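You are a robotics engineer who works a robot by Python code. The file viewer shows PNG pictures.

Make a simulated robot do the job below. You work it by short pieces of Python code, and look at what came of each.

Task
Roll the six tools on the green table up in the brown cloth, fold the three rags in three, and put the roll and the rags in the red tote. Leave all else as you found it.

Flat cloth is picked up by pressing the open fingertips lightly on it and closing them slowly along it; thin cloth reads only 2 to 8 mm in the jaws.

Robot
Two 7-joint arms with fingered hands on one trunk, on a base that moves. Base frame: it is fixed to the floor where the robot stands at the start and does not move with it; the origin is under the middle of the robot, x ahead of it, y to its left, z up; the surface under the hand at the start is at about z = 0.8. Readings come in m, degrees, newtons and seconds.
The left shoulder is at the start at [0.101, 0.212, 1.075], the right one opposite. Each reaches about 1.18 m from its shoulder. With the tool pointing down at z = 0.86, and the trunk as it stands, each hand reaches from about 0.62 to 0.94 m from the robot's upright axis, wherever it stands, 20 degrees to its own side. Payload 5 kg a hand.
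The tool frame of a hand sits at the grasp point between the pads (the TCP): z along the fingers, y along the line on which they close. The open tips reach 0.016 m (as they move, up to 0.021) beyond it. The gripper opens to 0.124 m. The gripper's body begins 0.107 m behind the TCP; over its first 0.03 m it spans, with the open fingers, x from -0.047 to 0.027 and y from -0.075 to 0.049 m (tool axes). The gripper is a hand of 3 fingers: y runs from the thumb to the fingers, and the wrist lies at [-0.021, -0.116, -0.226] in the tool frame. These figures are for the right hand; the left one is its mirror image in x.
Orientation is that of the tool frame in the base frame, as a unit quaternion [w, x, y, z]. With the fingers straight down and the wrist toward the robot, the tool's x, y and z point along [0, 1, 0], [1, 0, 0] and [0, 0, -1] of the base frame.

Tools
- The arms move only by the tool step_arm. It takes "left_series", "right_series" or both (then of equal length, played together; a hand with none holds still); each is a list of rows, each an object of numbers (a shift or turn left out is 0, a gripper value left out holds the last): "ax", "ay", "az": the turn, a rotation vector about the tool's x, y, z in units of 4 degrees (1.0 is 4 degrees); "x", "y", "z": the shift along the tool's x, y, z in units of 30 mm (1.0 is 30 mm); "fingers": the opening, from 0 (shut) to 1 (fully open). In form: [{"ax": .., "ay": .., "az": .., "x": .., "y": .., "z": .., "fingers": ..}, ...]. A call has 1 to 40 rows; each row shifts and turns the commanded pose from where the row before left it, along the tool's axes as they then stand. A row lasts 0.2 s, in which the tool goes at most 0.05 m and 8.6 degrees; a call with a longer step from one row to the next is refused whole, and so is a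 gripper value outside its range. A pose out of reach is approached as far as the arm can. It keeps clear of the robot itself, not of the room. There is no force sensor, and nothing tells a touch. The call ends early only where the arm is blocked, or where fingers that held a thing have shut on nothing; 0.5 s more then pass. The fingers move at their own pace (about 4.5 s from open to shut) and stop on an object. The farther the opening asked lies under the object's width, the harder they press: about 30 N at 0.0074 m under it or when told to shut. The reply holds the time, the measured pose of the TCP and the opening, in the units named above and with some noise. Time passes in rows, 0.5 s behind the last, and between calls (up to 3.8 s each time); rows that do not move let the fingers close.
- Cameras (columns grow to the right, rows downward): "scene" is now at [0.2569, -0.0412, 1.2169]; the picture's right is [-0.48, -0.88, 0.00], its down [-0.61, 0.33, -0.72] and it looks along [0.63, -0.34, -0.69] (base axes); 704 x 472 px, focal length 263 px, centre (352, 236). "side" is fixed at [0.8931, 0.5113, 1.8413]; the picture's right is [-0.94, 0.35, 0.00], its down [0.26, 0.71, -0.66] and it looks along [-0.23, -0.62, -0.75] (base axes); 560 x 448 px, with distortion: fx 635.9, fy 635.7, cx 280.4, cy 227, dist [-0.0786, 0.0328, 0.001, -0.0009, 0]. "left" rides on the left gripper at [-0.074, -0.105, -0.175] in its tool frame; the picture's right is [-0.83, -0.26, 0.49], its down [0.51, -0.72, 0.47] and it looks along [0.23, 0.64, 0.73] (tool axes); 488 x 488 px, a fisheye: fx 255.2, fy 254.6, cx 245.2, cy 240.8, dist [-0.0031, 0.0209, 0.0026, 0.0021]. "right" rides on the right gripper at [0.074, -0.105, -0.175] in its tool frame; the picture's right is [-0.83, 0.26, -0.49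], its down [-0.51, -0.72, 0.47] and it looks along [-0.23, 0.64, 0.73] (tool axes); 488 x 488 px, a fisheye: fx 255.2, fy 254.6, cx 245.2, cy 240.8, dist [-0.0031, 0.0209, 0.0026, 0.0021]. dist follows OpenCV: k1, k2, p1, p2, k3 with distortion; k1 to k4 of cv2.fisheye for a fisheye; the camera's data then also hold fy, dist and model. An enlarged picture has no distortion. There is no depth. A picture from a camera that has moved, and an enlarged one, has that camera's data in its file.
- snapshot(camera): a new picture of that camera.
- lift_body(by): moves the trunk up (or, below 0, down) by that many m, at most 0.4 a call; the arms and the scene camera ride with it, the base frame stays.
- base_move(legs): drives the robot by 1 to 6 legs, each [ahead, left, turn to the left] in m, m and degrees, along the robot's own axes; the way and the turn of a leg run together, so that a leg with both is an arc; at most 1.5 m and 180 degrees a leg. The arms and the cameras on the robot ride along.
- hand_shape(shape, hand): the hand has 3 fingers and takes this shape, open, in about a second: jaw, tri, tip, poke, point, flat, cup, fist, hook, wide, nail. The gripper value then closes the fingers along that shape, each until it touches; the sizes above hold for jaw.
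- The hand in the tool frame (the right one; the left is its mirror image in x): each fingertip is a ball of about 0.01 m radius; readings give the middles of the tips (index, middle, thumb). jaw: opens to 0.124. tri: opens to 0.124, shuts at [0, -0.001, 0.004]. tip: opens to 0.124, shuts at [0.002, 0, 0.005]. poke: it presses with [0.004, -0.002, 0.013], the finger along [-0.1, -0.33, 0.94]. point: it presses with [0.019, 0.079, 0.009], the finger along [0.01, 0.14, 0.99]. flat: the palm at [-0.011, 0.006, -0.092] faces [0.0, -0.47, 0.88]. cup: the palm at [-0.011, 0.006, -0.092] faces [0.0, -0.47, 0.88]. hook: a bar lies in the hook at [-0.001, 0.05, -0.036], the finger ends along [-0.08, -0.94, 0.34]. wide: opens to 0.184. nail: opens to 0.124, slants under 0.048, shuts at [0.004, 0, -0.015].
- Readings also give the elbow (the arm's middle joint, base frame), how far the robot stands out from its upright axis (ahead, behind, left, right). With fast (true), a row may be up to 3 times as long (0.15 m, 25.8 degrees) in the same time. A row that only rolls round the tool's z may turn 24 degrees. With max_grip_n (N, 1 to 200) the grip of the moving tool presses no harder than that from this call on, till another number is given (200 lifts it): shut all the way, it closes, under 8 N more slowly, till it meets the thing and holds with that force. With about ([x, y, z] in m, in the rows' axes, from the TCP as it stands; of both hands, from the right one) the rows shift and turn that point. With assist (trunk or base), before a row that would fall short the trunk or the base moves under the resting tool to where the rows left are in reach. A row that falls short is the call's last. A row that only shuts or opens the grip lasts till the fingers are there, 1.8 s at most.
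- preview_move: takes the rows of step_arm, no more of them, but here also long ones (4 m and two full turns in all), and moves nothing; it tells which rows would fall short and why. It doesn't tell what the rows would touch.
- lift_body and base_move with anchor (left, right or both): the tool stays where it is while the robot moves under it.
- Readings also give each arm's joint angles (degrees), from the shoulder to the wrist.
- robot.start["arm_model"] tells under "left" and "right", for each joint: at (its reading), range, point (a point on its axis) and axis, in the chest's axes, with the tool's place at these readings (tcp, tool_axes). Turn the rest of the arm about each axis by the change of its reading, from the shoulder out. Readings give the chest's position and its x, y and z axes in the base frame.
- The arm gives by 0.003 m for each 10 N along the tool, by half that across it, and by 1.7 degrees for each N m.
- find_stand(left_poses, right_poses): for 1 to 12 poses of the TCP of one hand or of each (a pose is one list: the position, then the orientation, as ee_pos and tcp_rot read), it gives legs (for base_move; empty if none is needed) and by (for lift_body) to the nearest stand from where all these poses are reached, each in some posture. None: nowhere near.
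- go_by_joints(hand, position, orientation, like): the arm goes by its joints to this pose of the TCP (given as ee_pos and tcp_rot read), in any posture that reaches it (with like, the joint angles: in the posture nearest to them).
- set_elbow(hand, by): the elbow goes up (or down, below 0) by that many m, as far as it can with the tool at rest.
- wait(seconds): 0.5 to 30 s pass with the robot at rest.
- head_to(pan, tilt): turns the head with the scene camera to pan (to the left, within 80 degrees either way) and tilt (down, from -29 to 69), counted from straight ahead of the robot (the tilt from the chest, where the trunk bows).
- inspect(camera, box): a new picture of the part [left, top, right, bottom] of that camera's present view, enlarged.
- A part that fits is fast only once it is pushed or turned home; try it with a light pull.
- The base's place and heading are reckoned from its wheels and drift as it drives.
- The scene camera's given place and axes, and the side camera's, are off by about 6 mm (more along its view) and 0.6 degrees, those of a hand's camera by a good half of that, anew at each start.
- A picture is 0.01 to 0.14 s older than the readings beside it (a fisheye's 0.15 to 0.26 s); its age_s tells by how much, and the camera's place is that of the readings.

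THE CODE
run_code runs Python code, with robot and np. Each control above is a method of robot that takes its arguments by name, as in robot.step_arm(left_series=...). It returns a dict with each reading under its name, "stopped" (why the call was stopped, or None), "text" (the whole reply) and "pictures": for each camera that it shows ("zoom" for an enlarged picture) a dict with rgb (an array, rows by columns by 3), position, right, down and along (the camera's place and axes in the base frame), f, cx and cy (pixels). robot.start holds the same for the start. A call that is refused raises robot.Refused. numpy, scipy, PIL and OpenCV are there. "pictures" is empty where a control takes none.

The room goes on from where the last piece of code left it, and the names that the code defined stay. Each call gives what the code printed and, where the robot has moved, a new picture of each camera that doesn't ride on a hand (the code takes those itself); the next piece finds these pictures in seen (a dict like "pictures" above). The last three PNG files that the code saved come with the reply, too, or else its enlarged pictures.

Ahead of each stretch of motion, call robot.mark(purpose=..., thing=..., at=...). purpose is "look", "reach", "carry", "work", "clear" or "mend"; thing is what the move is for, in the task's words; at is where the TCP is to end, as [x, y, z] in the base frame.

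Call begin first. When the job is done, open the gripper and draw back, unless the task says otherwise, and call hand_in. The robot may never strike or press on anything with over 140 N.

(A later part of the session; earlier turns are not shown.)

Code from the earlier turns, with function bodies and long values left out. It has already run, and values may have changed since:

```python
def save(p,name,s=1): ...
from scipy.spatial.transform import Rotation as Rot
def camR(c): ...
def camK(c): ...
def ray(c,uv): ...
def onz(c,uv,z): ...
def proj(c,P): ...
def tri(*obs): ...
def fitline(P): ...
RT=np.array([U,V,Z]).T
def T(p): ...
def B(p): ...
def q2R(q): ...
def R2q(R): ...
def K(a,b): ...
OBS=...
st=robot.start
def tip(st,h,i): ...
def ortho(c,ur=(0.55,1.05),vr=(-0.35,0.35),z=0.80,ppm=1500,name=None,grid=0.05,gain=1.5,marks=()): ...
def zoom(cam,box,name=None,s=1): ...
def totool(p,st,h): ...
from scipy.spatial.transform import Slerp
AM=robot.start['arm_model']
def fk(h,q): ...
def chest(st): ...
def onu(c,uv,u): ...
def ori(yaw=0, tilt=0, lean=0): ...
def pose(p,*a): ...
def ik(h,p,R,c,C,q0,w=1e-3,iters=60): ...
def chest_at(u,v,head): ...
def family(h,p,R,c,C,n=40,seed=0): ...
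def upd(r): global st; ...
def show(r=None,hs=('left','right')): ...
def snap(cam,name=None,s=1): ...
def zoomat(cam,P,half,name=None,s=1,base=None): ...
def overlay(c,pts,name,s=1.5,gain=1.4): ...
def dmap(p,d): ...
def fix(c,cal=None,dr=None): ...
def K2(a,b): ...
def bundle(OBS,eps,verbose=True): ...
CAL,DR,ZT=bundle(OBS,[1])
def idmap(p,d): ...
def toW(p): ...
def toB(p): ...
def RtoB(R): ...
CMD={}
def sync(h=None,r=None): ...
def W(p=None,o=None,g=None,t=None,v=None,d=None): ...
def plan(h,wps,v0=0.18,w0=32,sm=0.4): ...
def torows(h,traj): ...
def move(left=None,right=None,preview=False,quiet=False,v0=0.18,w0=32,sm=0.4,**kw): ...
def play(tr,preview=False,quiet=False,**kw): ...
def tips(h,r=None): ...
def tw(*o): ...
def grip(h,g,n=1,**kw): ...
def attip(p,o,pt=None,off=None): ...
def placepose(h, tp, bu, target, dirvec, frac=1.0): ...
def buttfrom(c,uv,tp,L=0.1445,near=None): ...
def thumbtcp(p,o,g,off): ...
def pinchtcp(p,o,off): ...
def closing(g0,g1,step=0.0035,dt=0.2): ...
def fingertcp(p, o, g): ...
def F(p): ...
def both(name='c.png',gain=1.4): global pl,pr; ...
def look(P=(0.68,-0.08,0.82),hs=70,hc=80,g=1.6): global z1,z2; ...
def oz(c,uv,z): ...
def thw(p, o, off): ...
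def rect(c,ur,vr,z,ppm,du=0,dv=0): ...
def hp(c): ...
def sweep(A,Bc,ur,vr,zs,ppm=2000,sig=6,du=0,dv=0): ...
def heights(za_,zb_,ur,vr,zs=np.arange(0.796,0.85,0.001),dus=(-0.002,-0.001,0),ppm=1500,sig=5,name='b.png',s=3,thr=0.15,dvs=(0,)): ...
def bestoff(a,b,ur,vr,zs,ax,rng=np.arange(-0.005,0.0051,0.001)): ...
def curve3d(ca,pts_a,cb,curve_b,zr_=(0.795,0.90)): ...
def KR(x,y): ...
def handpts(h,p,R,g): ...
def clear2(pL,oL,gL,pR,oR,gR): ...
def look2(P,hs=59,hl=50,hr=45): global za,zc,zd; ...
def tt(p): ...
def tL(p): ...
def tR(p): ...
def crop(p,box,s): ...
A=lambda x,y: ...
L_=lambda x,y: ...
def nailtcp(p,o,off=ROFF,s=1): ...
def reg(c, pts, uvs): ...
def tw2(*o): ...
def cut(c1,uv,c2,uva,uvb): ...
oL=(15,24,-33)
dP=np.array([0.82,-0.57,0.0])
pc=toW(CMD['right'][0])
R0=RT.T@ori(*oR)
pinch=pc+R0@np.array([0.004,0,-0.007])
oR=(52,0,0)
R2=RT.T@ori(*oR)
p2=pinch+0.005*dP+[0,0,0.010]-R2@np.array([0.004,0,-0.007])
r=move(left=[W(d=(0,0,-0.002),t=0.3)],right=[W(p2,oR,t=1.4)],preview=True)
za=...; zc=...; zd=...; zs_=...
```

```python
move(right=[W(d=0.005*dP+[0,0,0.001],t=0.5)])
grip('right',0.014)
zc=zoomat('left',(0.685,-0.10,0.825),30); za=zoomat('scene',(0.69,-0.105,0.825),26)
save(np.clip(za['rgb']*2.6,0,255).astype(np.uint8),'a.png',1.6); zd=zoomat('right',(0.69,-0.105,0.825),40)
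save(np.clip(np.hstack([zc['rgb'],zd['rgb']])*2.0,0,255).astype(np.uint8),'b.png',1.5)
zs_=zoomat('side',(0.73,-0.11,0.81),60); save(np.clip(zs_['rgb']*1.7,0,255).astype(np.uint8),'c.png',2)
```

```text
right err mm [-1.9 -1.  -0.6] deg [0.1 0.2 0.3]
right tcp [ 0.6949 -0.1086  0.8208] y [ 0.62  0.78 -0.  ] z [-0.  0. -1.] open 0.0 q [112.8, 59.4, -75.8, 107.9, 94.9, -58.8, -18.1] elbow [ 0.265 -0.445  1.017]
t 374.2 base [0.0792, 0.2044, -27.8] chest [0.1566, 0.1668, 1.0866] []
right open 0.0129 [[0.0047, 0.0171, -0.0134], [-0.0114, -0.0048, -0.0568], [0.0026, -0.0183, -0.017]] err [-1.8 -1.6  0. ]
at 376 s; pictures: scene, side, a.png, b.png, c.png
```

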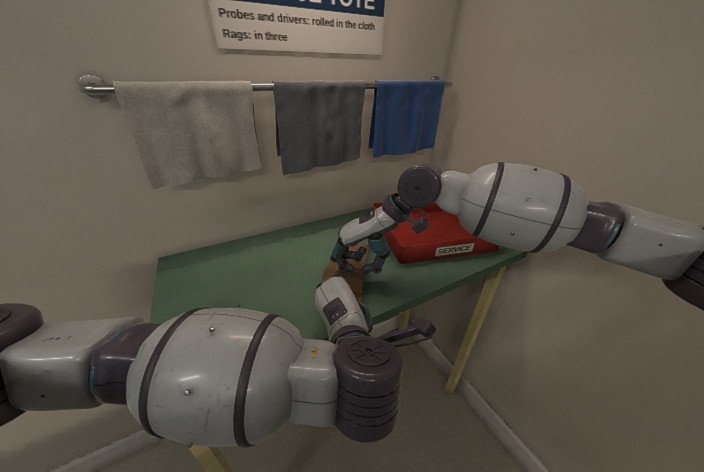

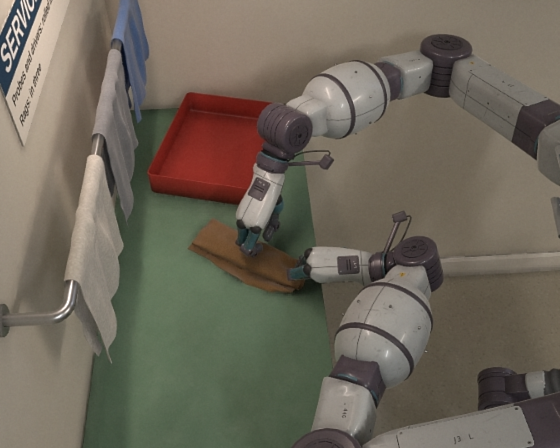

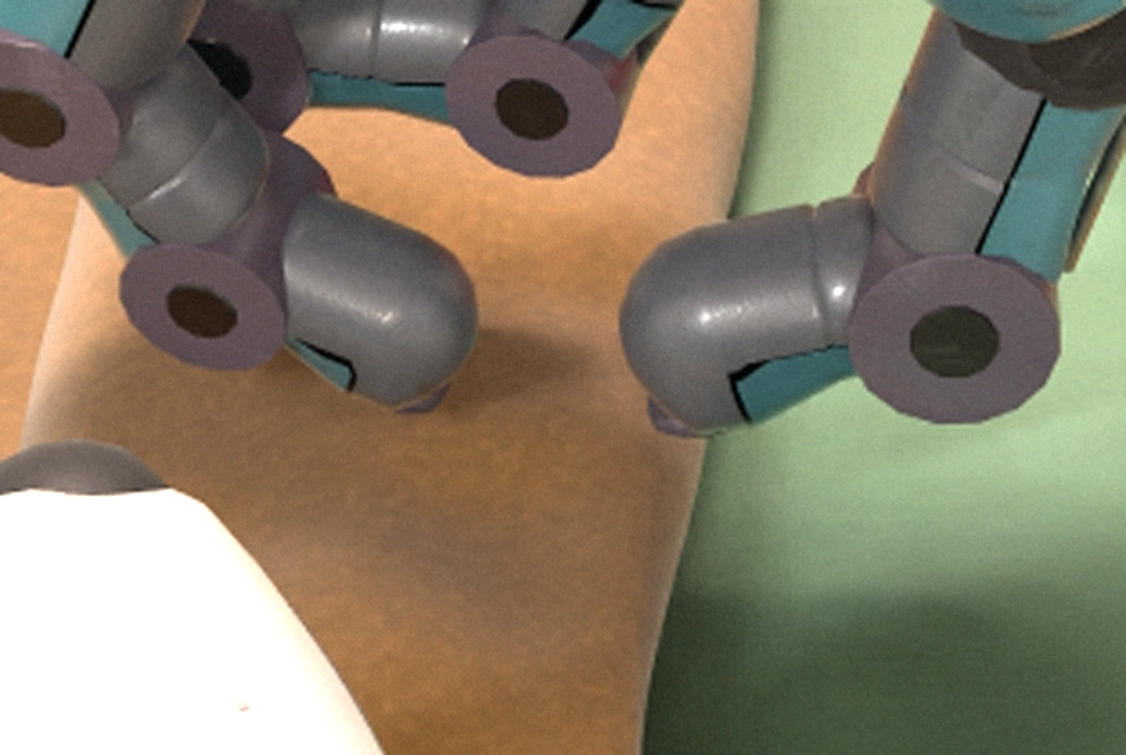

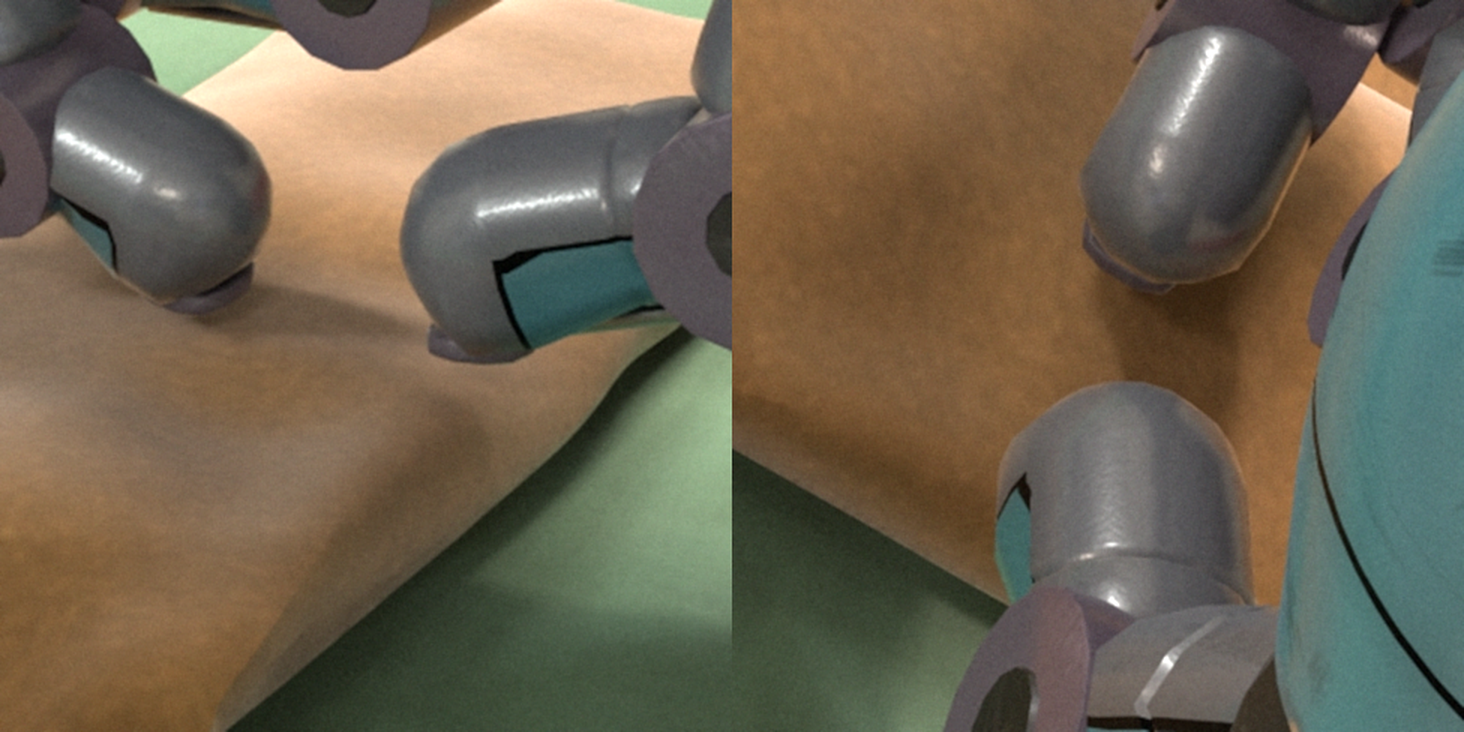

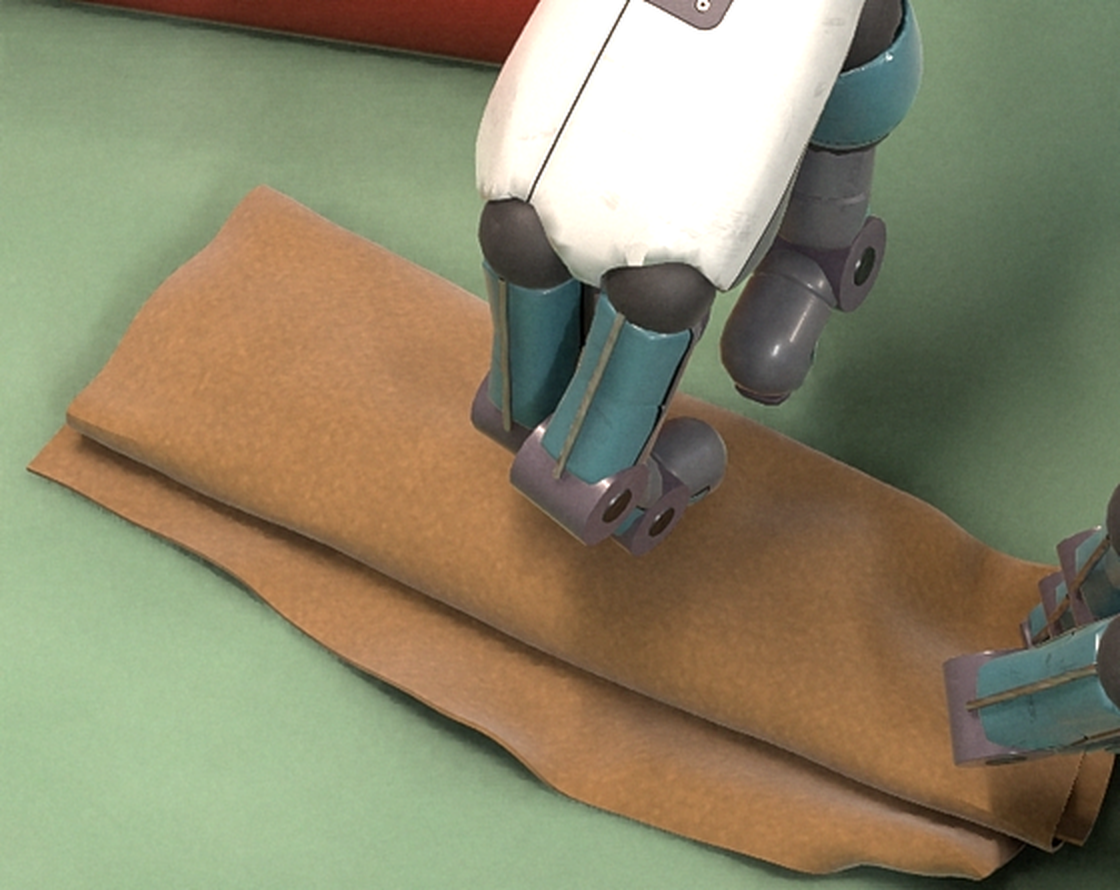

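```python
TC=np.array([0.778,-0.412]); ty=np.radians(-15.3); EA=np.array([np.cos(ty),np.sin(ty)]); EB=np.array([-np.sin(ty),np.cos(ty)])
def tote(a,b,z): return np.r_[TC+a*EA+b*EB,z]
RAG={'beige':0.1505,'grey':-0.129,'blue':-0.3975}
HS=0.088
def seqs(tr=45,tt=-5):
    S={'left':[],'right':[]}
    for nm,vc in RAG.items():
        for h,s in(('left',1),('right',-1)):
            ln=-14 if h=='left' else 2
            v=vc+s*HS
            S[h]+=[(nm+' rail',(0.945,v,1.2),(0,tr,ln)),(nm+' pull',(0.90,v,1.15),(0,tr+10,ln)),(nm+' up',(0.91,v,1.36),(0,tr,ln)),(nm+' out',(0.85,v,1.33),(-5,tr-10,ln)),
                   (nm+' t0',tote(0.04,s*HS,1.10),(-15,15,ln)),(nm+' t1',tote(-0.11,s*HS,0.95),(-15,5,ln)),(nm+' t2',tote(0.03,s*HS,0.83),(-15,tt,ln)),(nm+' t3',tote(0.0,s*HS,1.0),(-15,15,ln))]
    return S
def simarm(h,seq,c,C,q0,p0,R0,n=8):
    q=np.array(q0,float); out=[]; lo,hi=np.array(AM[h]['range']).T
    for nm,p,o in seq:
        p1=B(p); R1=ori(*o); sl=Slerp([0,1],Rot.from_matrix([R0,R1])); worst=[0,999,9]
        for s in np.linspace(0,1,n+1)[1:]:
            q,e=ik(h,p0+(p1-p0)*s,sl(s).as_matrix(),c,C,q,iters=25)
            pts=T(c+fk(h,q)[2]@C.T); worst=[max(worst[0],e),min(worst[1],np.minimum(q-lo,hi-q).min()),min(worst[2],pts[3][1],pts[5][1])]
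        out.append((nm,q.copy(),pts[3],pts[5],worst)); p0,R0=p1,R1
    return out
def trial(stand,verbose=False,**k):
    c0,C0=chest(st); c,C=chest_at(*stand); S=seqs(**k); rep=[]
    for h in('left','right'):
        q0=st[h+'_joint angles']; p,R,_,_=fk(h,q0)
        o=simarm(h,S[h],c,C,q0,c+C@p,C@R)
        rep.append((h,round(max(x[4][0] for x in o),3),round(min(x[4][1] for x in o[1:])),round(min(x[4][2] for x in o),2)))
        if verbose:
            for x in o: print(h,x[0],x[1].round(0),'el',x[2].round(2),'wr',x[3].round(2),np.round(x[4],3))
    return rep
print(T(np.r_[0.0792,0.2044,0]))
for stand in [(0.2,0.2,-50),(0.12,0.12,-40),(0.15,0.15,-45),(0.12,0.15,-50),(0.1,0.05,-40),(0.2,0.1,-55),(0.1,0.1,-30),(0.05,0.05,-35),(0.15,0.2,-40)]:
    print(stand,trial(stand))
```

```text
[0.0175 0.2185 0.    ]
(0.2, 0.2, -50) [('left', np.float64(0.119), 0, np.float64(-0.24)), ('right', np.float64(0.0), 21, np.float64(-0.51))]
(0.12, 0.12, -40) [('left', np.float64(0.014), 4, np.float64(-0.24)), ('right', np.float64(0.0), 23, np.float64(-0.59))]
(0.15, 0.15, -45) [('left', np.float64(0.05), 0, np.float64(-0.24)), ('right', np.float64(0.0), 25, np.float64(-0.56))]
(0.12, 0.15, -50) [('left', np.float64(0.067), 1, np.float64(-0.24)), ('right', np.float64(0.0), 23, np.float64(-0.56))]
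(0.1, 0.05, -40) [('left', np.float64(0.027), 8, np.float64(-0.24)), ('right', np.float64(0.0), 20, np.float64(-0.66))]
(0.2, 0.1, -55) [('left', np.float64(0.185), 0, np.float64(-0.24)), ('right', np.float64(0.0), 18, np.float64(-0.61))]
(0.1, 0.1, -30) [('left', np.float64(0.0), 7, np.float64(-0.24)), ('right', np.float64(0.0), 19, np.float64(-0.61))]
(0.05, 0.05, -35) [('left', np.float64(0.0), 10, np.float64(-0.24)), ('right', np.float64(0.0), 24, np.float64(-0.66))]
(0.15, 0.2, -40) [('left', np.float64(0.003), 0, np.float64(-0.24)), ('right', np.float64(0.0), 22, np.float64(-0.51))]
at 376 s; pictures: none, as the robot has not moved
```

```python
for stand in [(0.12,0.19,-35),(0.12,0.19,-28),(0.08,0.19,-35),(0.16,0.19,-30),(0.2,0.2,-28),(0.05,0.19,-40),(0.08,0.19,-45),(0.12,0.2,-20)]:
    print(stand,trial(stand))
trial((0.12,0.19,-33),True)
```

```text
(0.12, 0.19, -35) [('left', np.float64(0.0), 6, np.float64(-0.24)), ('right', np.float64(0.0), 24, np.float64(-0.52))]
(0.12, 0.19, -28) [('left', np.float64(0.0), 8, np.float64(-0.24)), ('right', np.float64(0.0), 19, np.float64(-0.52))]
(0.08, 0.19, -35) [('left', np.float64(0.0), 10, np.float64(-0.24)), ('right', np.float64(0.0), 27, np.float64(-0.52))]
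(0.16, 0.19, -30) [('left', np.float64(0.0), 3, np.float64(-0.24)), ('right', np.float64(0.0), 15, np.float64(-0.52))]
(0.2, 0.2, -28) [('left', np.float64(0.015), 0, np.float64(-0.24)), ('right', np.float64(0.0), 8, np.float64(-0.51))]
(0.05, 0.19, -40) [('left', np.float64(0.0), 11, np.float64(-0.24)), ('right', np.float64(0.0), 27, np.float64(-0.52))]
(0.08, 0.19, -45) [('left', np.float64(0.0), 7, np.float64(-0.24)), ('right', np.float64(0.0), 26, np.float64(-0.52))]
(0.12, 0.2, -20) [('left', np.float64(0.0), 3, np.float64(-0.24)), ('right', np.float64(0.0), 15, np.float64(-0.51))]
left beige rail [145.  68. -83. 126.  33. -69.  81.] el [0.59 0.72 1.15] wr [0.71 0.31 1.27] [0.    5.244 0.023]
left beige pull [138.  72. -87. 138.  13. -71.  91.] el [0.57 0.74 1.11] wr [0.66 0.31 1.18] [0.    6.446 0.314]
left beige up [157.  62. -77. 118.  50. -77.  70.] el [0.6  0.69 1.21] wr [0.68 0.31 1.43] [0.    7.963 0.314]
left beige out [159.  64. -75. 121.  64. -80.  68.] el [0.58 0.71 1.21] wr [0.64 0.33 1.44] [ 0.    11.137  0.316]
left beige t0 [143.   2. -87.  80.  56. -76.  87.] el [0.71 0.22 1.21] wr [ 0.7  -0.22  1.28] [ 0.    12.802 -0.222]
left beige t1 [136.   4. -90. 101.  56. -84. 105.] el [0.73 0.23 1.15] wr [ 0.59 -0.19  1.15] [ 0.    25.685 -0.218]
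left beige t2 [126.   1. -92.  76.  60. -69.  87.] el [0.73 0.2  1.07] wr [ 0.76 -0.24  1.05] [ 0.    24.234 -0.237]
left beige t3 [139.   4. -91.  90.  49. -77.  98.] el [0.72 0.23 1.17] wr [ 0.66 -0.21  1.18] [ 0.    24.786 -0.234]
left grey rail [152.  33. -95. 111.  30. -82.  98.] el [0.71 0.48 1.25] wr [0.71 0.03 1.27] [ 0.    18.24  -0.179]
left grey pull [ 149.   32. -101.  121.   14.  -91.  106.] el [0.72 0.47 1.23] wr [0.66 0.03 1.18] [ 0.    18.556  0.034]
left grey up [162.  30. -88. 103.  43. -84.  88.] el [0.67 0.46 1.32] wr [0.68 0.03 1.43] [0.    8.484 0.034]
left grey out [161.  32. -84. 108.  55. -86.  87.] el [0.67 0.48 1.32] wr [0.64 0.05 1.44] [0.    8.475 0.037]
left grey t0 [145.   2. -89.  80.  58. -74.  88.] el [0.71 0.22 1.23] wr [ 0.7  -0.22  1.28] [ 0.    10.608 -0.222]
left grey t1 [138.   4. -92. 101.  57. -82. 106.] el [0.72 0.23 1.17] wr [ 0.59 -0.19  1.15] [ 0.    25.738 -0.218]
left grey t2 [128.   1. -95.  76.  62. -68.  88.] el [0.73 0.2  1.08] wr [ 0.76 -0.24  1.05] [ 0.    24.141 -0.237]
left grey t3 [140.   4. -93.  90.  51. -75.  99.] el [0.72 0.23 1.19] wr [ 0.66 -0.21  1.18] [ 0.    24.689 -0.234]
left blue rail [151.   0. -99.  77.  33. -79. 101.] el [0.68 0.21 1.27] wr [ 0.71 -0.23  1.27] [ 0.    18.565 -0.234]
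left blue pull [ 150.   -1. -105.   87.   22.  -87.  111.] el [0.69 0.2  1.26] wr [ 0.66 -0.23  1.18] [ 0.    18.675 -0.234]
left blue up [160.  -2. -92.  68.  42. -79.  89.] el [0.64 0.2  1.34] wr [ 0.68 -0.23  1.43] [ 0.     9.651 -0.234]
left blue out [160.  -0. -87.  75.  50. -82.  88.] el [0.65 0.22 1.34] wr [ 0.64 -0.22  1.44] [ 0.     9.686 -0.232]
left blue t0 [144.   2. -88.  80.  57. -75.  88.] el [0.71 0.22 1.22] wr [ 0.7  -0.22  1.28] [ 0.    12.197 -0.222]
left blue t1 [137.   4. -91. 101.  56. -83. 106.] el [0.73 0.23 1.16] wr [ 0.59 -0.19  1.15] [ 0.    25.728 -0.218]
left blue t2 [127.   1. -94.  76.  61. -68.  88.] el [0.73 0.2  1.08] wr [ 0.76 -0.24  1.05] [ 0.    24.187 -0.237]
left blue t3 [140.   4. -92.  90.  50. -76.  98.] el [0.72 0.23 1.18] wr [ 0.66 -0.21  1.18] [ 0.    24.736 -0.234]
right beige rail [130.  26. -68. 109.  27. -73.  66.] el [ 0.53 -0.34  1.11] wr [0.7  0.03 1.28] [ 0.    27.546 -0.493]
right beige pull [122.  30. -71. 122.   9. -74.  74.] el [ 0.51 -0.37  1.05] wr [0.65 0.03 1.18] [ 0.    22.414 -0.366]
right beige up [142.  23. -61. 102.  40. -78.  59.] el [ 0.52 -0.32  1.21] wr [0.67 0.03 1.44] [ 0.    23.853 -0.363]
right beige out [144.  23. -61. 107.  48. -91.  63.] el [ 0.52 -0.32  1.23] wr [0.62 0.05 1.45] [ 0.    23.623 -0.318]
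right beige t0 [121.  68. -56.  94.  71. -70.  23.] el [ 0.23 -0.52  1.07] wr [ 0.62 -0.49  1.29] [ 0.    24.791 -0.515]
right beige t1 [109.  86. -60. 115.  76. -63.  30.] el [ 0.08 -0.52  1.07] wr [ 0.51 -0.46  1.16] [ 0.    29.223 -0.522]
right beige t2 [107.  66. -65.  89.  72. -66.  22.] el [ 0.24 -0.51  1.02] wr [ 0.68 -0.51  1.06] [ 0.    31.815 -0.521]
right beige t3 [112.  76. -58. 104.  69. -59.  29.] el [ 0.16 -0.52  1.06] wr [ 0.58 -0.48  1.19] [ 0.    39.997 -0.521]
right grey rail [120.  48. -55. 105.  43. -52.  44.] el [ 0.39 -0.46  1.06] wr [ 0.7  -0.25  1.28] [ 0.    35.824 -0.521]
right grey pull [107.  55. -51. 116.  25. -45.  56.] el [ 0.33 -0.48  1.  ] wr [ 0.65 -0.25  1.18] [ 0.    27.583 -0.483]
right grey up [134.  45. -53.  97.  55. -62.  36.] el [ 0.4  -0.45  1.14] wr [ 0.67 -0.25  1.44] [ 0.    28.969 -0.482]
right grey out [137.  48. -54. 103.  60. -75.  41.] el [ 0.38 -0.46  1.16] wr [ 0.62 -0.23  1.45] [ 0.    32.917 -0.457]
right grey t0 [122.  68. -57.  94.  72. -69.  23.] el [ 0.23 -0.52  1.08] wr [ 0.62 -0.49  1.29] [ 0.    34.986 -0.515]
right grey t1 [110.  87. -62. 115.  76. -63.  30.] el [ 0.08 -0.52  1.07] wr [ 0.51 -0.46  1.16] [ 0.    29.223 -0.522]
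right grey t2 [108.  66. -67.  89.  73. -66.  22.] el [ 0.24 -0.51  1.02] wr [ 0.68 -0.51  1.06] [ 0.    31.815 -0.521]
right grey t3 [113.  77. -60. 104.  70. -59.  29.] el [ 0.16 -0.52  1.06] wr [ 0.58 -0.48  1.19] [ 0.    39.997 -0.522]
right blue rail [120.  57. -53.  80.  79. -38.   2.] el [ 0.32 -0.49  1.06] wr [ 0.7  -0.51  1.28] [ 0.    42.093 -0.521]
right blue pull [108.  67. -51.  92.  74. -20.   9.] el [ 0.24 -0.51  1.03] wr [ 0.65 -0.51  1.18] [ 0.    51.666 -0.515]
right blue up [134.  53. -51.  72.  81. -52.  -0.] el [ 0.35 -0.48  1.14] wr [ 0.67 -0.51  1.44] [ 0.    36.117 -0.515]
right blue out [136.  58. -54.  80.  77. -63.   9.] el [ 0.3  -0.49  1.14] wr [ 0.62 -0.5   1.45] [ 0.    33.985 -0.512]
right blue t0 [125.  69. -61.  94.  73. -68.  23.] el [ 0.23 -0.52  1.09] wr [ 0.62 -0.49  1.29] [ 0.    35.416 -0.516]
right blue t1 [114.  87. -66. 115.  76. -63.  30.] el [ 0.08 -0.52  1.08] wr [ 0.51 -0.46  1.16] [ 0.    29.222 -0.522]
right blue t2 [112.  67. -71.  89.  74. -64.  23.] el [ 0.24 -0.51  1.03] wr [ 0.68 -0.51  1.06] [ 0.    31.815 -0.521]
right blue t3 [116.  77. -64. 104.  70. -58.  29.] el [ 0.16 -0.52  1.07] wr [ 0.58 -0.48  1.19] [ 0.    39.996 -0.522]
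at 376 s; pictures: none, as the robot has not moved
```

```python
def seqs(tr=40,tt=-10):
    S={'left':[],'right':[]}
    for nm,vc in RAG.items():
        for h,s in(('left',1),('right',-1)):
            ln=-12 if h=='left' else 2
            v=vc+s*HS
            S[h]+=[(nm+' rail',(0.945,v,1.2),(0,tr,ln)),(nm+' pull',(0.90,v,1.16),(0,tr+10,ln)),(nm+' up',(0.91,v,1.26),(0,tr,ln)),(nm+' out',(0.82,v,1.27),(-5,tr-5,ln)),
                   (nm+' t0',tote(0.04,s*HS,1.10),(-15,15,ln)),(nm+' t1',tote(-0.11,s*HS,0.95),(-15,5,ln)),(nm+' t2',tote(0.03,s*HS,0.83),(-15,tt,ln)),(nm+' t3',tote(0.0,s*HS,1.0),(-15,15,ln))]
    S['left']+=[('roll',(0.63,-0.04,0.82),(35,10,-15)),('roll up',(0.66,-0.08,0.93),(25,10,-15)),('roll tote',tote(0.07,0.105,0.83),(-20,20,-15))]
    S['right']+=[('roll',(0.81,-0.135,0.82),(55,10,10)),('roll up',(0.79,-0.22,0.93),(35,10,10)),('roll tote',tote(0.07,-0.105,0.83),(-10,20,0))]
    return S
for stand in [(0.0175,0.2185,-27.8),(0.05,0.2,-35),(0.08,0.2,-33)]:
    print(stand,trial(stand))
c,C=chest_at(0.0175,0.2185,-27.8)
for stand in [(0.0175,0.2185,-27.8),(0.07,0.2,-34)]:
    c,C=chest_at(*stand); S=seqs()
    for h in('left','right'):
        q0=st[h+'_joint angles']; p,R,_,_=fk(h,q0)
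        for x in simarm(h,S[h],c,C,q0,c+C@p,C@R):
            if x[0][:4] in('blue','roll') or x[0] in('beige rail','beige pull','beige out'): print(h,x[0],x[1].round(0),'el',x[2].round(2),'wr',x[3].round(2),np.round(x[4],3))
```

```text
(0.0175, 0.2185, -27.8) [('left', np.float64(0.0), 1, np.float64(-0.25)), ('right', np.float64(0.0), 31, np.float64(-0.52))]
(0.05, 0.2, -35) [('left', np.float64(0.0), 0, np.float64(-0.25)), ('right', np.float64(0.0), 30, np.float64(-0.52))]
(0.08, 0.2, -33) [('left', np.float64(0.0), 0, np.float64(-0.25)), ('right', np.float64(0.0), 27, np.float64(-0.52))]
left beige rail [144.  51. -86. 106.  37. -64.  77.] el [0.53 0.69 1.18] wr [0.72 0.31 1.29] [ 0.    11.138  0.077]
left beige pull [139.  56. -87. 119.  19. -66.  88.] el [0.51 0.72 1.14] wr [0.66 0.31 1.21] [ 0.    25.388  0.306]
left beige out [153.  55. -80. 116.  55. -72.  72.] el [0.49 0.72 1.21] wr [0.61 0.33 1.38] [ 0.    17.477  0.309]
left blue rail [148. -17. -98.  42.  41. -62.  86.] el [0.53 0.16 1.23] wr [ 0.72 -0.24  1.29] [ 0.     6.49  -0.242]
left blue pull [ 148.  -13. -105.   60.   29.  -70.  103.] el [0.55 0.19 1.24] wr [ 0.66 -0.24  1.21] [ 0.     7.319 -0.242]
left blue up [153. -16. -96.  44.  44. -66.  84.] el [0.52 0.16 1.27] wr [ 0.68 -0.24  1.35] [ 0.     6.8   -0.242]
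left blue out [156. -11. -91.  60.  49. -72.  85.] el [0.53 0.21 1.3 ] wr [ 0.61 -0.22  1.38] [ 0.     7.658 -0.24 ]
left blue t0 [143. -12. -89.  52.  62. -65.  71.] el [0.56 0.19 1.21] wr [ 0.7  -0.23  1.28] [ 0.    10.906 -0.229]
left blue t1 [137.  -4. -93.  81.  59. -73.  92.] el [0.6  0.24 1.16] wr [ 0.58 -0.2   1.16] [ 0.    12.537 -0.225]
left blue t2 [126. -19. -90.  34.  74. -64.  58.] el [0.55 0.13 1.07] wr [ 0.77 -0.25  1.06] [ 0.     3.688 -0.25 ]
left blue t3 [140.  -8. -95.  67.  55. -64.  85.] el [0.58 0.22 1.18] wr [ 0.66 -0.22  1.18] [ 0.     6.436 -0.246]
left roll [ 131.    7. -102.  114.   55. -114.  153.] el [0.63 0.34 1.1 ] wr [ 0.46 -0.06  1.01] [ 0.     1.305 -0.197]
left roll up [ 139.    8.  -96.  110.   57. -107.  137.] el [0.62 0.35 1.17] wr [ 0.49 -0.07  1.12] [ 0.     1.993 -0.072]
left roll tote [ 128.   -7. -105.   60.   42.  -44.   91.] el [0.6  0.22 1.08] wr [ 0.73 -0.19  0.99] [ 0.    14.118 -0.193]
right beige rail [131.  28. -69.  94.  34. -65.  59.] el [ 0.46 -0.29  1.12] wr [0.71 0.03 1.3 ] [ 0.    35.264 -0.443]
right beige pull [124.  34. -69. 108.  17. -65.  69.] el [ 0.43 -0.32  1.07] wr [0.65 0.03 1.22] [ 0.    35.908 -0.324]
right beige out [139.  31. -66. 106.  44. -84.  62.] el [ 0.43 -0.31  1.18] wr [0.59 0.05 1.39] [ 0.    30.573 -0.306]
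right blue rail [127.  50. -56.  57.  86. -43. -13.] el [ 0.33 -0.41  1.1 ] wr [ 0.71 -0.51  1.3 ] [ 0.    42.585 -0.515]
right blue pull [116.  61. -54.  73.  87. -27.  -9.] el [ 0.25 -0.45  1.05] wr [ 0.65 -0.51  1.22] [ 0.    44.061 -0.515]
right blue up [132.  52. -56.  59.  85. -48. -10.] el [ 0.31 -0.42  1.12] wr [ 0.68 -0.51  1.36] [ 0.    38.391 -0.515]
right blue out [134.  61. -58.  74.  79. -55.   4.] el [ 0.24 -0.46  1.12] wr [ 0.59 -0.5   1.39] [ 0.    36.467 -0.512]
right blue t0 [128.  64. -65.  78.  73. -65.  17.] el [ 0.22 -0.46  1.1 ] wr [ 0.62 -0.49  1.29] [ 0.    37.083 -0.494]
right blue t1 [118.  82. -69. 102.  76. -63.  26.] el [ 0.08 -0.49  1.07] wr [ 0.51 -0.46  1.16] [ 0.    41.981 -0.489]
right blue t2 [117.  59. -74.  67.  79. -68.  12.] el [ 0.27 -0.45  1.04] wr [ 0.7  -0.51  1.07] [ 0.    45.4   -0.513]
right blue t3 [120.  73. -68.  90.  71. -56.  23.] el [ 0.16 -0.48  1.07] wr [ 0.58 -0.48  1.19] [ 0.    48.201 -0.509]
right roll [109.  47. -68.  79. 114. -65. -42.] el [ 0.34 -0.39  0.98] wr [ 0.77 -0.29  1.01] [ 0.    50.17  -0.481]
right roll up [115.  57. -68.  87. 108. -61. -20.] el [ 0.28 -0.44  1.03] wr [ 0.7  -0.36  1.12] [ 0.    50.779 -0.442]
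right roll tote [109.  68. -74.  78.  71. -32.  15.] el [ 0.19 -0.47  1.02] wr [ 0.63 -0.52  1.  ] [ 0.   55.49 -0.52]
left beige rail [145.  64. -83. 117.  39. -70.  76.] el [0.57 0.7  1.15] wr [0.72 0.31 1.29] [0.    7.975 0.025]
left beige pull [140.  69. -85. 130.  21. -71.  86.] el [0.55 0.73 1.12] wr [0.66 0.31 1.21] [ 0.    14.479  0.306]
left beige out [154.  66. -77. 125.  58. -79.  71.] el [0.54 0.72 1.19] wr [0.61 0.33 1.38] [ 0.    15.959  0.309]
left blue rail [149.  -2. -96.  65.  36. -75.  92.] el [0.64 0.19 1.25] wr [ 0.72 -0.24  1.29] [ 0.    21.413 -0.242]
left blue pull [ 148.   -0. -101.   77.   25.  -82.  103.] el [0.64 0.2  1.24] wr [ 0.66 -0.24  1.21] [ 0.    21.516 -0.242]
left blue up [153.  -2. -93.  66.  39. -78.  89.] el [0.62 0.19 1.28] wr [ 0.68 -0.24  1.35] [ 0.    17.387 -0.242]
left blue out [155.   0. -88.  76.  46. -83.  90.] el [0.62 0.21 1.3 ] wr [ 0.61 -0.22  1.38] [ 0.    15.089 -0.239]
left blue t0 [142.   1. -87.  72.  56. -74.  81.] el [0.66 0.21 1.21] wr [ 0.7  -0.23  1.28] [ 0.    16.595 -0.229]
left blue t1 [135.   5. -90.  95.  56. -82.  99.] el [0.68 0.23 1.15] wr [ 0.58 -0.2   1.16] [ 0.    24.808 -0.225]
left blue t2 [125.  -2. -90.  61.  67. -70.  75.] el [0.67 0.18 1.07] wr [ 0.77 -0.25  1.06] [ 0.    21.198 -0.25 ]
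left blue t3 [138.   3. -92.  83.  50. -74.  92.] el [0.67 0.22 1.17] wr [ 0.66 -0.22  1.18] [ 0.    22.304 -0.246]
left roll [ 135.   12. -106.  124.   62. -115.  165.] el [0.7  0.29 1.14] wr [ 0.46 -0.06  1.01] [ 0.     0.    -0.197]
left roll up [ 144.   14. -100.  121.   64. -109.  148.] el [0.68 0.32 1.21] wr [ 0.49 -0.07  1.12] [ 0.     0.578 -0.072]
left roll tote [ 134.    4. -111.   78.   37.  -51.  105.] el [0.68 0.23 1.12] wr [ 0.73 -0.19  0.99] [ 0.    11.397 -0.193]
right beige rail [132.  22. -70.  99.  34. -68.  62.] el [ 0.49 -0.31  1.13] wr [0.71 0.03 1.3 ] [ 0.    32.638 -0.483]
right beige pull [126.  27. -71. 112.  17. -69.  71.] el [ 0.47 -0.34  1.08] wr [0.65 0.03 1.22] [ 0.    31.96  -0.344]
right beige out [141.  25. -65. 109.  45. -87.  66.] el [ 0.46 -0.32  1.2 ] wr [0.59 0.05 1.39] [ 0.    27.954 -0.325]
right blue rail [125.  48. -56.  66.  82. -43.  -5.] el [ 0.33 -0.46  1.09] wr [ 0.71 -0.51  1.3 ] [ 0.    44.596 -0.514]
right blue pull [115.  58. -53.  81.  80. -28.   0.] el [ 0.25 -0.49  1.04] wr [ 0.65 -0.51  1.22] [ 0.    45.925 -0.515]
right blue up [130.  50. -55.  68.  82. -48.  -3.] el [ 0.31 -0.46  1.11] wr [ 0.68 -0.51  1.36] [ 0.    40.489 -0.515]
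right blue out [132.  59. -56.  81.  77. -56.   9.] el [ 0.24 -0.49  1.12] wr [ 0.59 -0.5   1.39] [ 0.    38.358 -0.512]
right blue t0 [127.  62. -64.  85.  72. -67.  21.] el [ 0.22 -0.5   1.09] wr [ 0.62 -0.49  1.29] [ 0.    38.933 -0.496]
right blue t1 [116.  79. -67. 108.  74. -64.  29.] el [ 0.08 -0.51  1.07] wr [ 0.51 -0.46  1.16] [ 0.    36.052 -0.512]
right blue t2 [115.  56. -72.  76.  76. -70.  17.] el [ 0.26 -0.48  1.03] wr [ 0.7  -0.51  1.07] [ 0.    39.283 -0.513]
right blue t3 [118.  69. -66.  96.  69. -58.  27.] el [ 0.16 -0.51  1.06] wr [ 0.58 -0.48  1.19] [ 0.    46.559 -0.509]
right roll [107.  43. -68.  86. 110. -64. -37.] el [ 0.35 -0.43  0.96] wr [ 0.77 -0.29  1.01] [ 0.    46.177 -0.507]
right roll up [114.  53. -66.  93. 105. -61. -15.] el [ 0.28 -0.47  1.02] wr [ 0.7  -0.36  1.12] [ 0.    50.537 -0.472]
right roll tote [107.  65. -71.  86.  64. -35.  21.] el [ 0.19 -0.5   1.01] wr [ 0.63 -0.52  1.  ] [ 0.   50.29 -0.52]
at 376 s; pictures: none, as the robot has not moved
```

```python
S=seqs()
wl=[W(d=(0,0,0.1))]+[W(p,o) for nm,p,o in S['left'] if nm.startswith('blue')]
wr=[W(d=(0,0,0.1))]+[W(p,o) for nm,p,o in S['right'] if nm.startswith('blue')]
r=move(left=wl,right=wr,preview=True)
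keyn=['beige rail','beige pull','grey rail','blue rail','blue up','blue t0','blue t1','blue t2','roll tote']
r=robot.find_stand(left_poses=[pose(p,*o) for nm,p,o in S['left'] if nm in keyn],right_poses=[pose(p,*o) for nm,p,o in S['right'] if nm in keyn]); print(r['text'])
```

```text
48 rows; every row is in reach
left fingertips at the last pose, as now bent (base frame): [[0.668, -0.547, 1.0], [0.671, -0.514, 1.052], [0.659, -0.532, 1.048]]
right fingertips at the last pose, as now bent (base frame): [[0.592, -0.696, 1.017], [0.555, -0.695, 1.053], [0.562, -0.68, 1.011]]
legs: [[0.075, -0.15, 0.0]]
by: 0.0
at 376 s; pictures: scene, side
```

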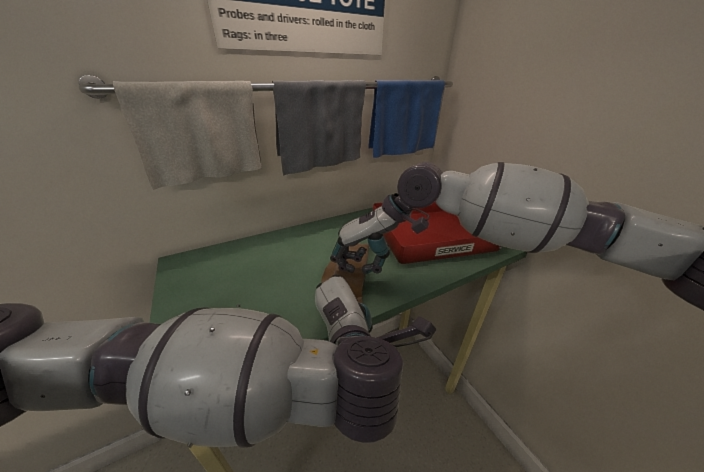

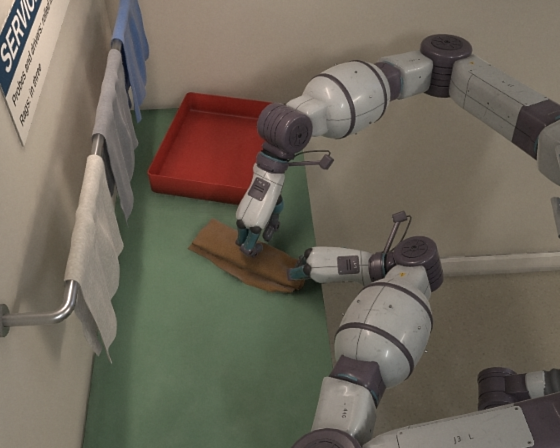

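```python
s1=zoomat('scene',(0.94,0.15,1.10),95); save(np.clip(s1['rgb']*1.9,0,255).astype(np.uint8),'a.png',1.6)
s2_=zoomat('scene',(0.94,-0.24,1.10),95); save(np.clip(s2_['rgb']*2.0,0,255).astype(np.uint8),'b.png',1.6)
s3=zoom('side',[0,170,250,370]); save(np.clip(s3['rgb']*1.15,0,255).astype(np.uint8),'c.png',2)
for n in OBS:
    if any(k in n for k in('grey','blue','beige','rail')):
        try: print(n,tw(*OBS[n][0]))
        except Exception as e: print(n,e)
```

```text
beigeBL (array([0.9285, 0.2682, 1.0137]), array([0.0003, 0.0007, 0.0009]))
beigeBR (array([0.9574, 0.0411, 1.0198]), array([0.0007, 0.0012, 0.0011]))
greyBL (array([ 0.9326, -0.0095,  1.002 ]), array([0.001 , 0.0002, 0.0014, 0.001 ]))
greyBR (array([ 0.9386, -0.2384,  1.018 ]), array([0.0008, 0.0016, 0.0011]))
blueBL (array([ 0.9382, -0.2838,  1.0117]), array([0.0007, 0.0004, 0.0007]))
at 376 s; pictures: a.png, b.png, c.png
```

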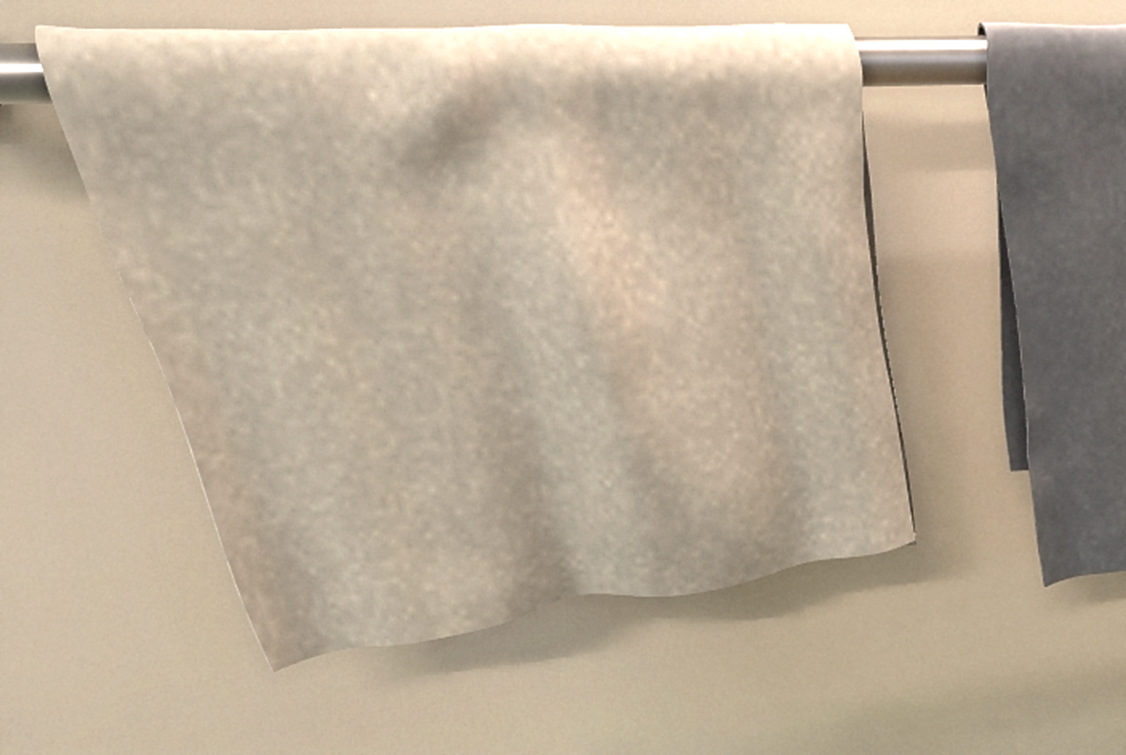

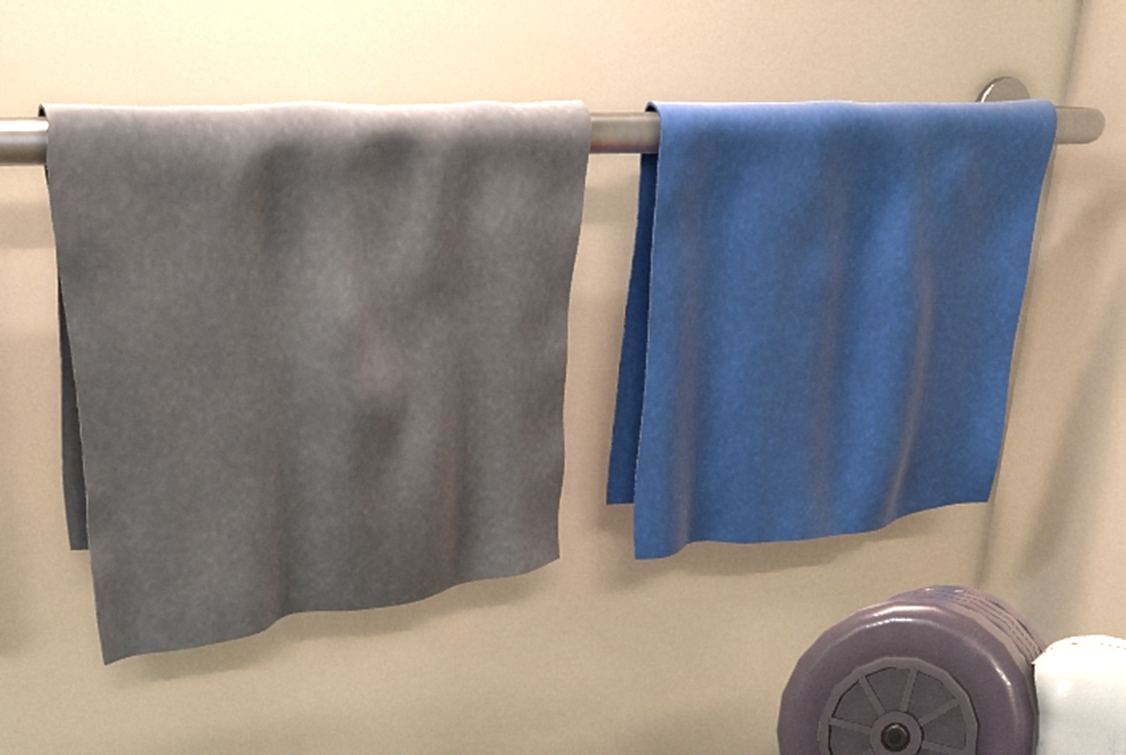

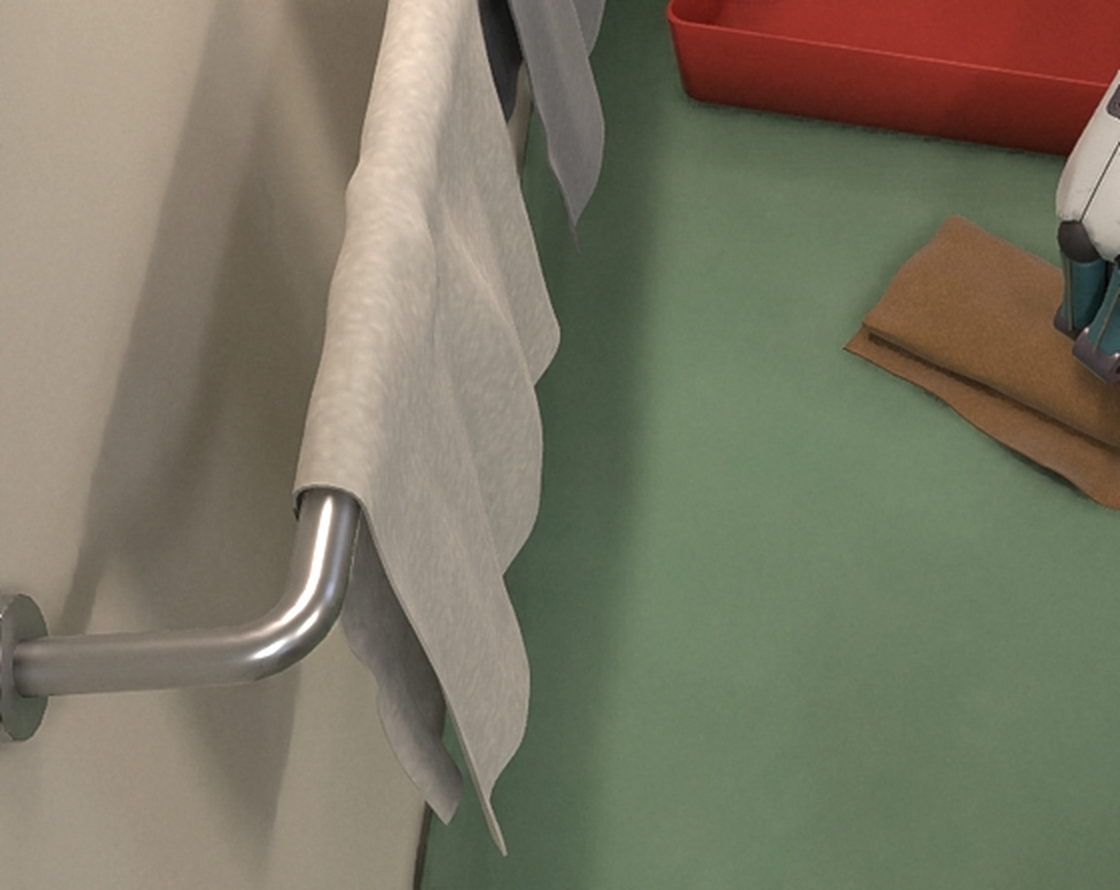

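```python
S2=lambda x,y:(x/2,y/2)
f1,f2,f3=fix(s1),fix(s2_),fix(s3)
print('beige FL',tw((s1,A(273,670)),(s3,S2(506,856))))
print('beige top L',tw((s1,A(37,27)),(s3,S2(325,486))))
print('beige back L on v=.266',[ (T(f3['position'])+T(ray(f3,S2(447,824)))*(v-T(f3['position'])[1])/T(ray(f3,S2(447,824)))[1]).round(4) for v in(0.258,0.262,0.266,0.27)])
print('grey FL',tw((s1,A(1044,586)),(s3,S2(577,245))))
for nm,c,uv,u in [('beige FR',f1,(915,542),0.955),('beige FR',f1,(915,542),0.945),('beige topR',f1,(848,24),0.945),('beige topL',f1,(37,27),0.945),('rail top',f1,(920,39),0.945),('rail bot',f1,(920,84),0.945),('rail top L',f1,(20,43),0.945),('rail bot L',f1,(20,101),0.945),
    ('grey topL',f2,(43,104),0.945),('grey topR',f2,(582,100),0.945),('grey FL',f2,(105,664),0.9326),('grey FR',f2,(559,558),0.9386),('grey BL',f2,(71,549),0.965),('grey BL',f2,(71,549),0.955),('rail top',f2,(620,113),0.945),('rail bot',f2,(620,152),0.945),
    ('blue topL',f2,(651,102),0.945),('blue topR',f2,(1050,101),0.945),('blue FL',f2,(635,558),0.938),('blue FR',f2,(987,502),0.938),('blue BL',f2,(607,503),0.965),('blue BL',f2,(607,503),0.955),('rail top R',f2,(1075,107),0.945),('rail bot R',f2,(1075,143),0.945)]:
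    print(nm,onu(c,A(*uv),u).round(4))
# rail from the side camera
for uv in [(330,500),(320,550),(313,590)]: print('rail side',oz(s3,S2(*uv),1.197),oz(s3,S2(*uv),1.2))
print(T(fix(s1)['position']),T(f3['position']))
```

```text
beige FL (array([0.9272, 0.2682, 1.014 ]), array([0.001, 0.001]))
beige top L (array([0.9389, 0.2621, 1.211 ]), array([0.0003, 0.0003]))
beige back L on v=.266 [array([0.9469, 0.258 , 1.0174]), array([0.9449, 0.262 , 1.0242]), array([0.9429, 0.266 , 1.0309]), array([0.941 , 0.27  , 1.0377])]
grey FL (array([ 0.9324, -0.0105,  1.0026]), array([0.0019, 0.0019]))
beige FR [0.955  0.0376 1.0206]
beige FR [0.945  0.0392 1.0237]
beige topR [0.945  0.0311 1.2108]
beige topL [0.945  0.263  1.2109]
rail top [0.945  0.0067 1.206 ]
rail bot [0.945  0.0091 1.1916]
rail top L [0.945  0.2686 1.2069]
rail bot L [0.945  0.2743 1.1918]
grey topL [ 0.945 -0.017  1.211]
grey topR [ 0.945  -0.2481  1.2117]
grey FL [ 0.9326 -0.0098  1.0013]
grey FR [ 0.9386 -0.2398  1.0179]
grey BL [ 0.965  -0.0092  1.043 ]
grey BL [ 0.955  -0.007   1.0458]
rail top [ 0.945  -0.2676  1.2067]
rail bot [ 0.945  -0.2684  1.1918]
blue topL [ 0.945  -0.2833  1.2108]
blue topR [ 0.945  -0.5192  1.2105]
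blue FL [ 0.938  -0.2837  1.0127]
blue FR [ 0.938  -0.5168  1.016 ]
blue BL [ 0.965  -0.2822  1.034 ]
blue BL [ 0.955  -0.2761  1.0369]
rail top R [ 0.945  -0.537   1.2078]
rail bot R [ 0.945  -0.5415  1.1919]
rail side [0.9417 0.2568 1.197 ] [0.9406 0.2591 1.2   ]
rail side [0.9418 0.2743 1.197 ] [0.9407 0.2765 1.2   ]
rail side [0.9415 0.2879 1.197 ] [0.9405 0.29   1.2   ]
[0.2737 0.1425 1.2345] [0.7084 0.746  1.8407]
at 376 s; pictures: none, as the robot has not moved
```

```python
RAIL=np.array([0.941,1.199])
robot.mark(purpose="clear",thing="the roll",at=F((0.70,-0.13,0.93)))
move(left=[W(d=(0,0,0.03),v=0.07),W((0.655,0.07,0.94),(3,26,-16),v=0.2)],right=[W(d=(0,0,0.03),v=0.07),W((0.71,-0.115,0.94),(28,14,4),v=0.2)])
robot.mark(purpose="reach",thing="the beige rag",at=F((0.941,0.24,1.2)))
r=upd(robot.hand_shape(shape='jaw',hand='left')); r=upd(robot.hand_shape(shape='jaw',hand='right'))
sref=snap('scene'); sref['ep']=1
zr1=zoomat('scene',(0.72,-0.09,0.81),75); zr1['ep']=1
zr2=zoomat('side',(0.72,-0.09,0.81),65)
r=upd(robot.base_move(legs=[[0.05,-0.005,-6]])); sync(); print(r['text'][:200]); show()
DR[2]=DR[1].copy(); 
for c_ in (s1,s2_,za,zc,zd): c_['ep']=1
EP=2
snew=snap('scene')
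save(np.clip(zr1['rgb']*1.8,0,255).astype(np.uint8),'a.png',1.5); save(np.clip(zr2['rgb']*1.6,0,255).astype(np.uint8),'b.png',2)
```

```text
left err mm [-0.6 -1.6  1.4] deg [-0.1 -0.1  0.1]
right err mm [-1.1 -1.7 -0.5] deg [0.2 0.2 0.6]
left tcp [0.6547 0.0681 0.9414] y [0.9  0.05 0.44] z [ 0.44 -0.26 -0.86] open 0.0 q [126.0, 32.8, -88.6, 138.0, 25.9, -104.1, 111.4] elbow [0.618 0.553 1.07 ]
right tcp [ 0.709  -0.1171  0.9395] y [0.86 0.45 0.24] z [ 0.18  0.18 -0.97] open 0.0129 q [117.4, 66.3, -71.9, 115.8, 84.8, -49.7, 13.1] elbow [ 0.215 -0.466  1.05 ]
t 378.0 base [0.0792, 0.2045, -27.8] chest [0.1574, 0.1664, 1.0871] []
t: 382.3
left_ee_pos: [0.6476, -0.2106, 0.9415]
left_tcp_rot: [0.262, 0.807, 0.528, 0.017]
left_opening: 0.1166
left_shape: jaw
left_fingertips: [[-0.0089, 0.0707, 0.0039], [0.0163, 0.071, 0.0049], [0
left tcp [ 0.6808 -0.0168  0.9415] y [ 0.9  -0.05  0.44] z [ 0.41 -0.3  -0.86] open 0.1166 q [125.9, 32.8, -88.6, 138.0, 25.9, -104.1, 111.5] elbow [0.697 0.469 1.07 ]
right tcp [ 0.7152 -0.2068  0.94  ] y [0.91 0.35 0.24] z [ 0.19  0.16 -0.97] open 0.1239 q [117.4, 66.2, -71.9, 115.7, 84.8, -49.7, 13.0] elbow [ 0.187 -0.5    1.05 ]
t 382.3 base [0.1216, 0.1735, -34.0] chest [0.1922, 0.1291, 1.0873] []
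at 382 s; pictures: scene, side, a.png, b.png
```

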